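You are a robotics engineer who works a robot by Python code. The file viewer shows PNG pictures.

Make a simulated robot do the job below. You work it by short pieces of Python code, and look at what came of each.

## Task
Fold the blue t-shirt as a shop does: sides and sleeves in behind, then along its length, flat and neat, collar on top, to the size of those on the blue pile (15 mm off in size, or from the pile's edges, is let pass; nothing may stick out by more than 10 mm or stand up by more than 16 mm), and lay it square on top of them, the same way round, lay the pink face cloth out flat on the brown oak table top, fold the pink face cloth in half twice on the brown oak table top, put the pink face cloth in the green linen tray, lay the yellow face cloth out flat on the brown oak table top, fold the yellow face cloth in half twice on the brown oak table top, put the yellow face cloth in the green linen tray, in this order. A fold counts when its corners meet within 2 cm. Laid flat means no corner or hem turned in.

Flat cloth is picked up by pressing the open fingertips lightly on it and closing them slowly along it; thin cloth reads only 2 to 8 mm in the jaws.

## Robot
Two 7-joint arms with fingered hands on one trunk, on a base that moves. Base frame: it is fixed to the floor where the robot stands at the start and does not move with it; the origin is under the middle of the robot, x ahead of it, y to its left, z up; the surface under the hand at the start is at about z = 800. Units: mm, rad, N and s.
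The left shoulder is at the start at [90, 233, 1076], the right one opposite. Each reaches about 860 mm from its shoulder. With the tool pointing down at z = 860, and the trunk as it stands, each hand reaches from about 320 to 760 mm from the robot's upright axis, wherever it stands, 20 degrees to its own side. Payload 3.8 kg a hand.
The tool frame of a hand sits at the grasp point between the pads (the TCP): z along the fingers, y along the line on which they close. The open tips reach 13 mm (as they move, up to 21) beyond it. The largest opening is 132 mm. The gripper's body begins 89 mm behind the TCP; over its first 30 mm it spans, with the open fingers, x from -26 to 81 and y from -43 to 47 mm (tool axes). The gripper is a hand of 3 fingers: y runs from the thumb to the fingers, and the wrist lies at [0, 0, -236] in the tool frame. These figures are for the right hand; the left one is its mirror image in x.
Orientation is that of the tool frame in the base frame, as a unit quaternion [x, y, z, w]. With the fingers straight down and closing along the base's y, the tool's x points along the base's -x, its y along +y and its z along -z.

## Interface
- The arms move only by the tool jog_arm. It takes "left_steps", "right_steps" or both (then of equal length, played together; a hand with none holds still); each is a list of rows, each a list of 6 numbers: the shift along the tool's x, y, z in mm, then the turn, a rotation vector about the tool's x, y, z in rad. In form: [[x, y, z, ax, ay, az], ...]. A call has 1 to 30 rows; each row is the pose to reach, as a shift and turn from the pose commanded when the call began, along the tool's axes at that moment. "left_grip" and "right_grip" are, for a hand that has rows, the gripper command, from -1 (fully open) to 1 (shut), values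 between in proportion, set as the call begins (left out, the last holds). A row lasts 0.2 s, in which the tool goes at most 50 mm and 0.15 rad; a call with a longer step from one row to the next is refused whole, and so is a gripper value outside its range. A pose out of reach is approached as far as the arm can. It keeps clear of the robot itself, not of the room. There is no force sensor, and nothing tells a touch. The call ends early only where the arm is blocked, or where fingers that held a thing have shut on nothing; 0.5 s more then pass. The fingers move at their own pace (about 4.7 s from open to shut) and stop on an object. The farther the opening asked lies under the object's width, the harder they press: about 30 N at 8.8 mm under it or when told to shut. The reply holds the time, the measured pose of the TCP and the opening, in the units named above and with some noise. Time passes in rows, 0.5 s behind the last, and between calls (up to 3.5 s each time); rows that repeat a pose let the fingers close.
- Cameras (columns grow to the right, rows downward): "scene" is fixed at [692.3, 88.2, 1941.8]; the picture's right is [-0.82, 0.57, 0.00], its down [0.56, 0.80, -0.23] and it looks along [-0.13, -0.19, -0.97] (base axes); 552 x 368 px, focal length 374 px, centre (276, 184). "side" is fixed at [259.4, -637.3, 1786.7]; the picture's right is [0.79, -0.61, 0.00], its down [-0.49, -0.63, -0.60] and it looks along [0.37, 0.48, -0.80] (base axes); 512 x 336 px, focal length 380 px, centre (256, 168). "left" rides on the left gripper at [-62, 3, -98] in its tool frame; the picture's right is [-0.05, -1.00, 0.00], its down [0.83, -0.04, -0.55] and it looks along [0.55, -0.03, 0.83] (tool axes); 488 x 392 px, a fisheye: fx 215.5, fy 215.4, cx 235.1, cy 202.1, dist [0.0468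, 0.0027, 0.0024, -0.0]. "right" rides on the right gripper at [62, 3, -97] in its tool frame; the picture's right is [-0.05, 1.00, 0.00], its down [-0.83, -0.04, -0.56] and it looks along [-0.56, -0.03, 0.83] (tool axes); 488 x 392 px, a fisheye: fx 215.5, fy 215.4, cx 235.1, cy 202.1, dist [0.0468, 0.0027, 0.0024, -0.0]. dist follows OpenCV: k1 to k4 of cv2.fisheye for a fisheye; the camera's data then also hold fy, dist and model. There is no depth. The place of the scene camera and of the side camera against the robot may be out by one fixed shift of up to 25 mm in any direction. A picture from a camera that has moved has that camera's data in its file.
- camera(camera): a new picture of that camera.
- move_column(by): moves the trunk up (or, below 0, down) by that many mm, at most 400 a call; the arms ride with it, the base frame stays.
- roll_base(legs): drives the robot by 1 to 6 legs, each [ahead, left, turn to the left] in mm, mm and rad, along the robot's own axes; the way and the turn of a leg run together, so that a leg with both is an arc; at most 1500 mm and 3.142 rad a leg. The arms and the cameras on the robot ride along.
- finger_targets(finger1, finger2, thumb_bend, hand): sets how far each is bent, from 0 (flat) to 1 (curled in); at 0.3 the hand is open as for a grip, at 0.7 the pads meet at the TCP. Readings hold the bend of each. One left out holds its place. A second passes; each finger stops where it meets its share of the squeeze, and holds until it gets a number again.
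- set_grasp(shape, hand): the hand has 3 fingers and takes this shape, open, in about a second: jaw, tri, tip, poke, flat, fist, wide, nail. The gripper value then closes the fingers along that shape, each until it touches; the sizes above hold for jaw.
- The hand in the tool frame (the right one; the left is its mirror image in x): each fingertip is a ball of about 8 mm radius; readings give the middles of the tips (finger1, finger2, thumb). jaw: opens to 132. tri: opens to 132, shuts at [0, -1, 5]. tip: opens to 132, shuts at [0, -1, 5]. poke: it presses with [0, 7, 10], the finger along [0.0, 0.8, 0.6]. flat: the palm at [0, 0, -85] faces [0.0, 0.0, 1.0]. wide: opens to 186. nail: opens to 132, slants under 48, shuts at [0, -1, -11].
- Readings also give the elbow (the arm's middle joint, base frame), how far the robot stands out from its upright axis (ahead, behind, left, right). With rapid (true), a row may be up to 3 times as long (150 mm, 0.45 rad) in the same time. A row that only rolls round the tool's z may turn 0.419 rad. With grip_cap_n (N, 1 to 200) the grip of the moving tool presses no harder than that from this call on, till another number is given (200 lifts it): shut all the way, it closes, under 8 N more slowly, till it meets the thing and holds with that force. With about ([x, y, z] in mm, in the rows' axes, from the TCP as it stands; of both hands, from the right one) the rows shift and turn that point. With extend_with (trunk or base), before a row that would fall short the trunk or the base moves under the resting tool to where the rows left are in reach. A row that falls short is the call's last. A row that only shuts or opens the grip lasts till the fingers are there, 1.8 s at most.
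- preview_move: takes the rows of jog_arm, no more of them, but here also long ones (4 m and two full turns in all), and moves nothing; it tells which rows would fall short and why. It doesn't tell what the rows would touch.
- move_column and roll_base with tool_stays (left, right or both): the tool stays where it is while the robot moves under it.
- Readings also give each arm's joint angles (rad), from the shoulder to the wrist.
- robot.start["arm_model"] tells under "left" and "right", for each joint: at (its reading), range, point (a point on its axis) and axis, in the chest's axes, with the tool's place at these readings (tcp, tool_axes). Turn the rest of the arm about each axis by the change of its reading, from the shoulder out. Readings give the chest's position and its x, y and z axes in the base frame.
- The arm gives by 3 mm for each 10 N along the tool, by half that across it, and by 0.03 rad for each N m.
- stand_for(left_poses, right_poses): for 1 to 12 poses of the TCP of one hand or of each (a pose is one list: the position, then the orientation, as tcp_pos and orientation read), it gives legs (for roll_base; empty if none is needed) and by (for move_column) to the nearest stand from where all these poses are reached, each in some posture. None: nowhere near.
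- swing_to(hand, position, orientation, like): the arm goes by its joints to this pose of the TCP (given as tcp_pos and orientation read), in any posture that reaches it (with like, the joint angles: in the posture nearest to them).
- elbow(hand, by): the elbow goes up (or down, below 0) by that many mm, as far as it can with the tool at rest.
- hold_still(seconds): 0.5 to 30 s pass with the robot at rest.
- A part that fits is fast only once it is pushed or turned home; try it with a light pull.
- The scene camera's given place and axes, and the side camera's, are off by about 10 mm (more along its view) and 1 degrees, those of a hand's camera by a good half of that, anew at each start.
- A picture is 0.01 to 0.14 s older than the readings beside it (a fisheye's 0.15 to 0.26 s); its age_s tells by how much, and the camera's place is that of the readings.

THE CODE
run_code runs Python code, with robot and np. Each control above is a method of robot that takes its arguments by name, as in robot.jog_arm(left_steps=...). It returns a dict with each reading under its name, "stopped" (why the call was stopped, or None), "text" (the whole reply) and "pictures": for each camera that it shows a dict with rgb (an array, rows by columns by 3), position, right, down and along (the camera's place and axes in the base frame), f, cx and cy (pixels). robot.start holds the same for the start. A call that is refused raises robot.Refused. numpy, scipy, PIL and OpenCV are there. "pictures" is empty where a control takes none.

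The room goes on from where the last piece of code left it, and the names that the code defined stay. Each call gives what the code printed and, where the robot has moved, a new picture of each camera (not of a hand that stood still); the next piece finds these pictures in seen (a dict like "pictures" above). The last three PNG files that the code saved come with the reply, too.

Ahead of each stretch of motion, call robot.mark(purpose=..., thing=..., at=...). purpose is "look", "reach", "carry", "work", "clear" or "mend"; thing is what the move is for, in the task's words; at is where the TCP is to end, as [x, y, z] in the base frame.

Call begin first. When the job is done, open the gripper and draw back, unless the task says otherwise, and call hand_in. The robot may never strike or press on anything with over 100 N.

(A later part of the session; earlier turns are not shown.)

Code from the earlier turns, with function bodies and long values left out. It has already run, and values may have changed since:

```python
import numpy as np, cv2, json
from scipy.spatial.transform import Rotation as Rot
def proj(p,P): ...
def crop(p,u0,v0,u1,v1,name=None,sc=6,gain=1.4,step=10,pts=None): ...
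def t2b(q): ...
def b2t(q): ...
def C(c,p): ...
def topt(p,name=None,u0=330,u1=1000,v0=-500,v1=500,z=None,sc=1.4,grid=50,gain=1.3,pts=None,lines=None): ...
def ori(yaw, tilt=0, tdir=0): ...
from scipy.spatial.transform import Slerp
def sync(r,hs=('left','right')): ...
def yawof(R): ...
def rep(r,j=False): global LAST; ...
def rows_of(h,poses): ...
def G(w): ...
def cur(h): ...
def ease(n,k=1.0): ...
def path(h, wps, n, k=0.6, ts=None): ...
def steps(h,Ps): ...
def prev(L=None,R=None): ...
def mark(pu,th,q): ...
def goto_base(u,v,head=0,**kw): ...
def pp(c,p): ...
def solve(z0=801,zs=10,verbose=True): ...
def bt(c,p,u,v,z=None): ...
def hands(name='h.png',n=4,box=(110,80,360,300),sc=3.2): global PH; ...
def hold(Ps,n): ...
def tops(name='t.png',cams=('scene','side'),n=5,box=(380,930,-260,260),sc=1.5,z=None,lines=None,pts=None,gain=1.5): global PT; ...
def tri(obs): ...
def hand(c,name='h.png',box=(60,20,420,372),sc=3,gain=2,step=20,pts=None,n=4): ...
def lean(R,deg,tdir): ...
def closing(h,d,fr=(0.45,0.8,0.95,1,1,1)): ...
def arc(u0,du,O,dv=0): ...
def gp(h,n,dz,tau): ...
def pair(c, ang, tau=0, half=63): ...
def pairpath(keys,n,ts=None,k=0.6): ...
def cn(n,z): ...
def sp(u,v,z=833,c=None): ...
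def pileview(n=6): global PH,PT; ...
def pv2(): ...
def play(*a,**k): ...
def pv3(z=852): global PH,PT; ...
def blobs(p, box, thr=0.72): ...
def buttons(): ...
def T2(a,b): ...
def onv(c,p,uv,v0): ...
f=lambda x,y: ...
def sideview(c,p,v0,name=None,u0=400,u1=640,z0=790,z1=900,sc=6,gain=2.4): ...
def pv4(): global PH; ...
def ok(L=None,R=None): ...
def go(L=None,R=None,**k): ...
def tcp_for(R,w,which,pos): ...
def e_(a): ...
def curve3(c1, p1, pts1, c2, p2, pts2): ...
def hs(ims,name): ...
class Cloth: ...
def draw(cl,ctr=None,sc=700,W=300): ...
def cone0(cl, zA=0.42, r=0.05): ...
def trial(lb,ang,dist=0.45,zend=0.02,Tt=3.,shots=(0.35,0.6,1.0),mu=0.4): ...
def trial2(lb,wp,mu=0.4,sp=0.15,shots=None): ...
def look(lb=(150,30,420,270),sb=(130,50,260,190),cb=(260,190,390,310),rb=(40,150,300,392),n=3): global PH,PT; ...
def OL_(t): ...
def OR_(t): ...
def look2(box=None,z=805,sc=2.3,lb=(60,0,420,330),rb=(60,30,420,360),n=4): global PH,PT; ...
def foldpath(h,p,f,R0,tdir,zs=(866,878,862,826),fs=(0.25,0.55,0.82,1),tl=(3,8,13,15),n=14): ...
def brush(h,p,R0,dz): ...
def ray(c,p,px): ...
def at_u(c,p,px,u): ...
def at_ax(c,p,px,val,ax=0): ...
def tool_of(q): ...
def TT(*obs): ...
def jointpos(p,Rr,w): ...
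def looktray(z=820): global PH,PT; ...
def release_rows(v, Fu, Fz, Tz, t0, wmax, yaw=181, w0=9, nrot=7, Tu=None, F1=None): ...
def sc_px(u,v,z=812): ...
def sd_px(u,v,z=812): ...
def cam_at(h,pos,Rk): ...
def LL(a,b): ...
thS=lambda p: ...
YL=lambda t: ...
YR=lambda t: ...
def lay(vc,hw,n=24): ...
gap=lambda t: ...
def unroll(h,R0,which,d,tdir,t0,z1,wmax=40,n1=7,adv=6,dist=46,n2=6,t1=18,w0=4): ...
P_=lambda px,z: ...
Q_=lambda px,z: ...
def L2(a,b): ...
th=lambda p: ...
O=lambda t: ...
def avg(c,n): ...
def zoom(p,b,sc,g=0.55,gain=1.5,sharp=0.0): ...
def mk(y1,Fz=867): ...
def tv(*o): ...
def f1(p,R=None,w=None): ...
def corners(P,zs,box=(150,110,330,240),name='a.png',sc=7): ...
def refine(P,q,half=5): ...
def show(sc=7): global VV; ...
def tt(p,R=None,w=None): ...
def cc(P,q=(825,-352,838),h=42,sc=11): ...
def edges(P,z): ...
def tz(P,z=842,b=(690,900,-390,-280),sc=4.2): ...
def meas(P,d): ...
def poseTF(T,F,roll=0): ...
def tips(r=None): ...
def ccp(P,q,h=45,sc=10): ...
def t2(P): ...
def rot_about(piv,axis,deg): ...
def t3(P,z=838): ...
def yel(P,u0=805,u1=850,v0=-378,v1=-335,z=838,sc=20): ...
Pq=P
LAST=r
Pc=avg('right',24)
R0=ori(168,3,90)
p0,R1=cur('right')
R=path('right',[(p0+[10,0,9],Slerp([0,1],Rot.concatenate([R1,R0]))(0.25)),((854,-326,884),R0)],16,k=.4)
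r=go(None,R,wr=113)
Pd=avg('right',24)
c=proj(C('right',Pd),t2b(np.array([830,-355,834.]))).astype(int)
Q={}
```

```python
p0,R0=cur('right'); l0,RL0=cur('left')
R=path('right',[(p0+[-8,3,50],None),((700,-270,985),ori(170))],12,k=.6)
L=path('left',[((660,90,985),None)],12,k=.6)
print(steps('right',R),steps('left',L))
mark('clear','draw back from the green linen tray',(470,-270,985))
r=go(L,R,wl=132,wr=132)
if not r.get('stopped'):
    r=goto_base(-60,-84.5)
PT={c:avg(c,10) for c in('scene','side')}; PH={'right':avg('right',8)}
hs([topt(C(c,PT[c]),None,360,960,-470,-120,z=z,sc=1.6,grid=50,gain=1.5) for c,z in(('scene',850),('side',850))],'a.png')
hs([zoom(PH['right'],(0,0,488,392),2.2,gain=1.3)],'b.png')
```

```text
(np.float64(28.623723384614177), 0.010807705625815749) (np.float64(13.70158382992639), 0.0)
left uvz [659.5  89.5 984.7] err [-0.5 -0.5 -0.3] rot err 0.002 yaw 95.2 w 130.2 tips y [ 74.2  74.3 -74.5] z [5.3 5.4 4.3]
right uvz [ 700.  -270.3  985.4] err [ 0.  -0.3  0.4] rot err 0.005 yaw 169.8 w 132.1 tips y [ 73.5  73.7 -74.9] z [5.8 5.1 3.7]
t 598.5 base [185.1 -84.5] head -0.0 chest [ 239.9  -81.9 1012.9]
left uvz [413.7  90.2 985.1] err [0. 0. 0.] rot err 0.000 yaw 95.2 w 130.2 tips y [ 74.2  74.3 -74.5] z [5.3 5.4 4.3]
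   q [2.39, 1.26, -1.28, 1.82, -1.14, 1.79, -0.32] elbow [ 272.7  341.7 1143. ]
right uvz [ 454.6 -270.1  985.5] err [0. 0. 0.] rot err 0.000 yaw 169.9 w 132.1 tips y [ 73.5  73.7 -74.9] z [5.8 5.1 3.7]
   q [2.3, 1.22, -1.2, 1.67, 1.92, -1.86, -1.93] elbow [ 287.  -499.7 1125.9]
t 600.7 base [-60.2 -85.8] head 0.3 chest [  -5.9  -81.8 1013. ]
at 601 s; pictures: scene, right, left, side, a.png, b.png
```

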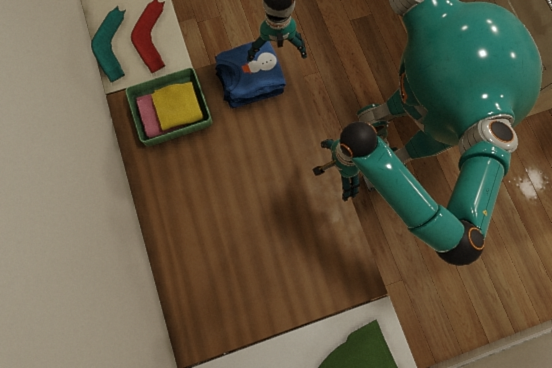

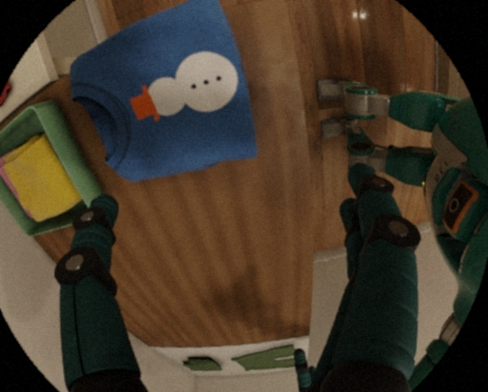

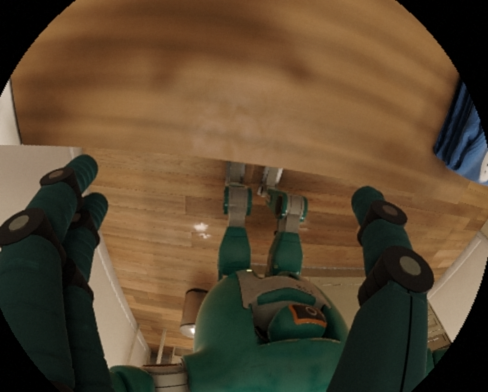

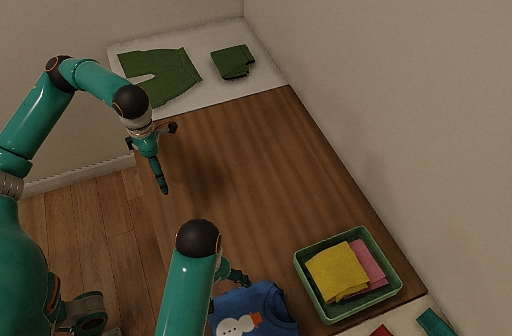

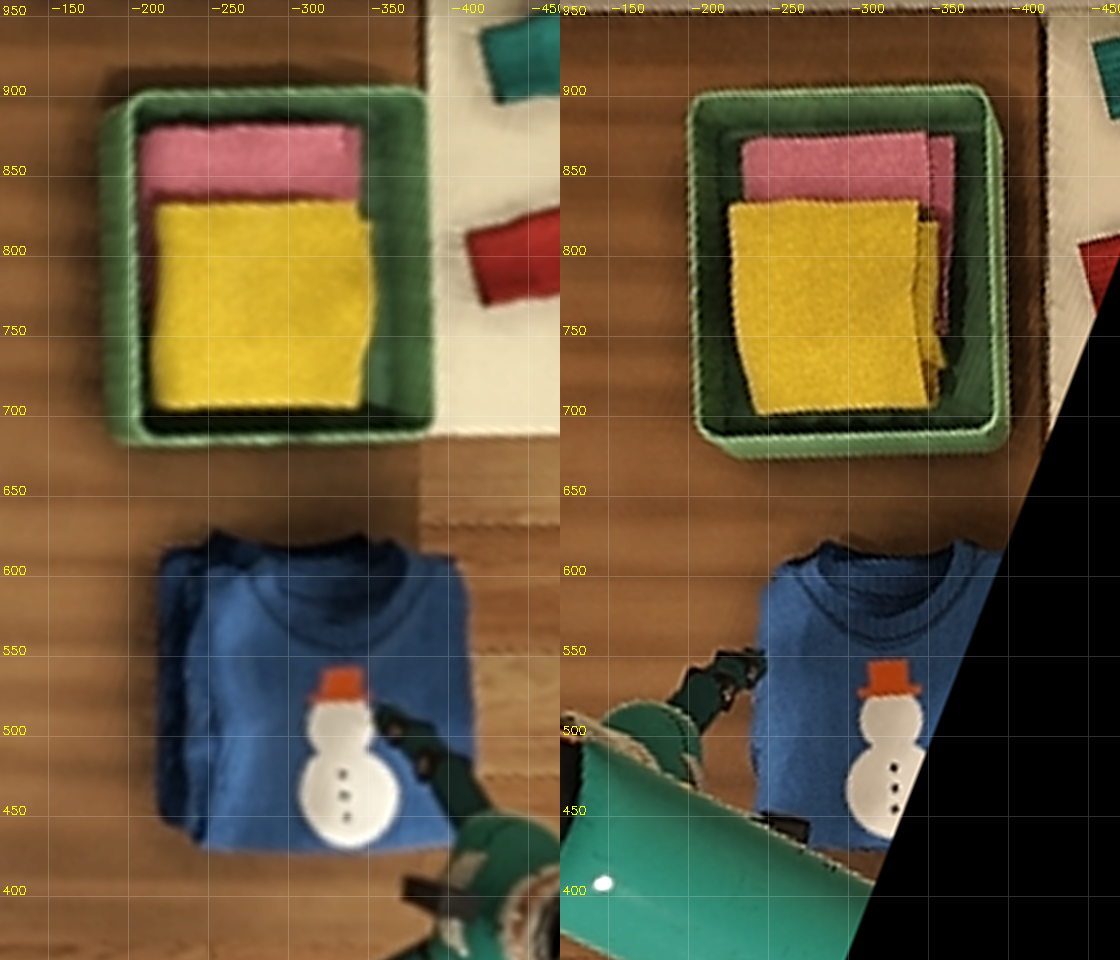

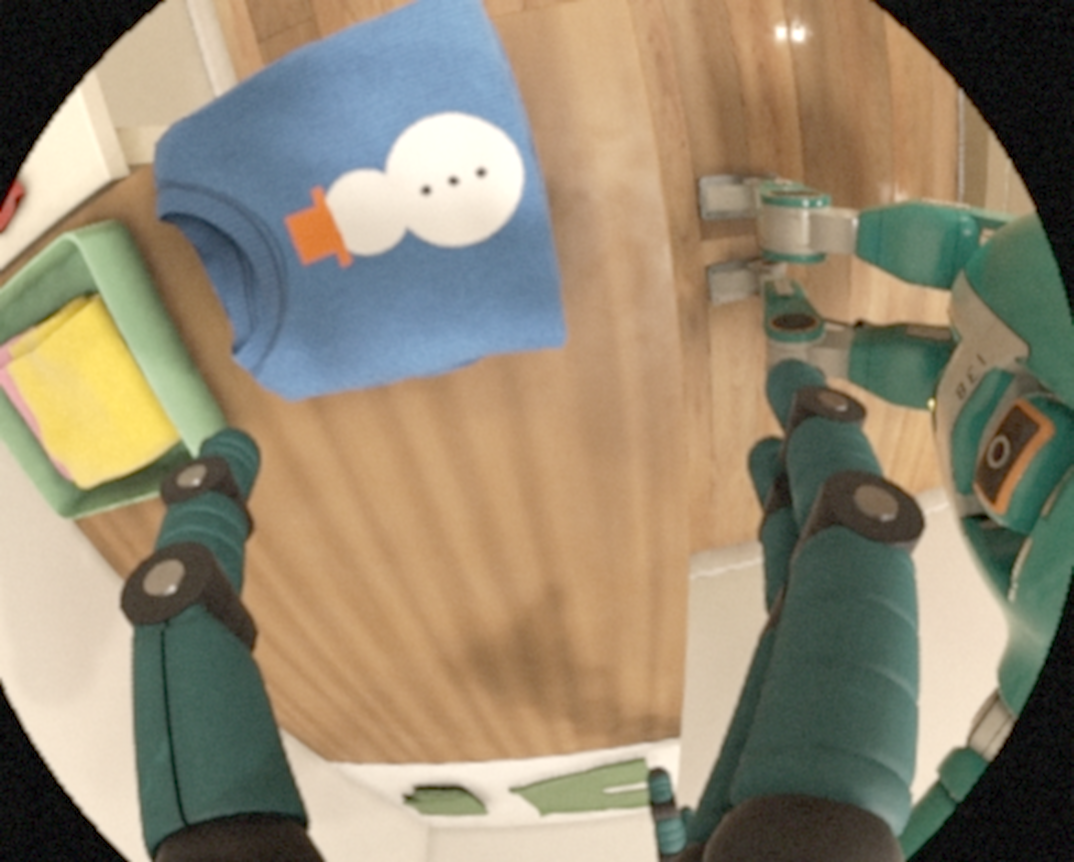

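Request:
hand_in()

```text
Handed in.
```

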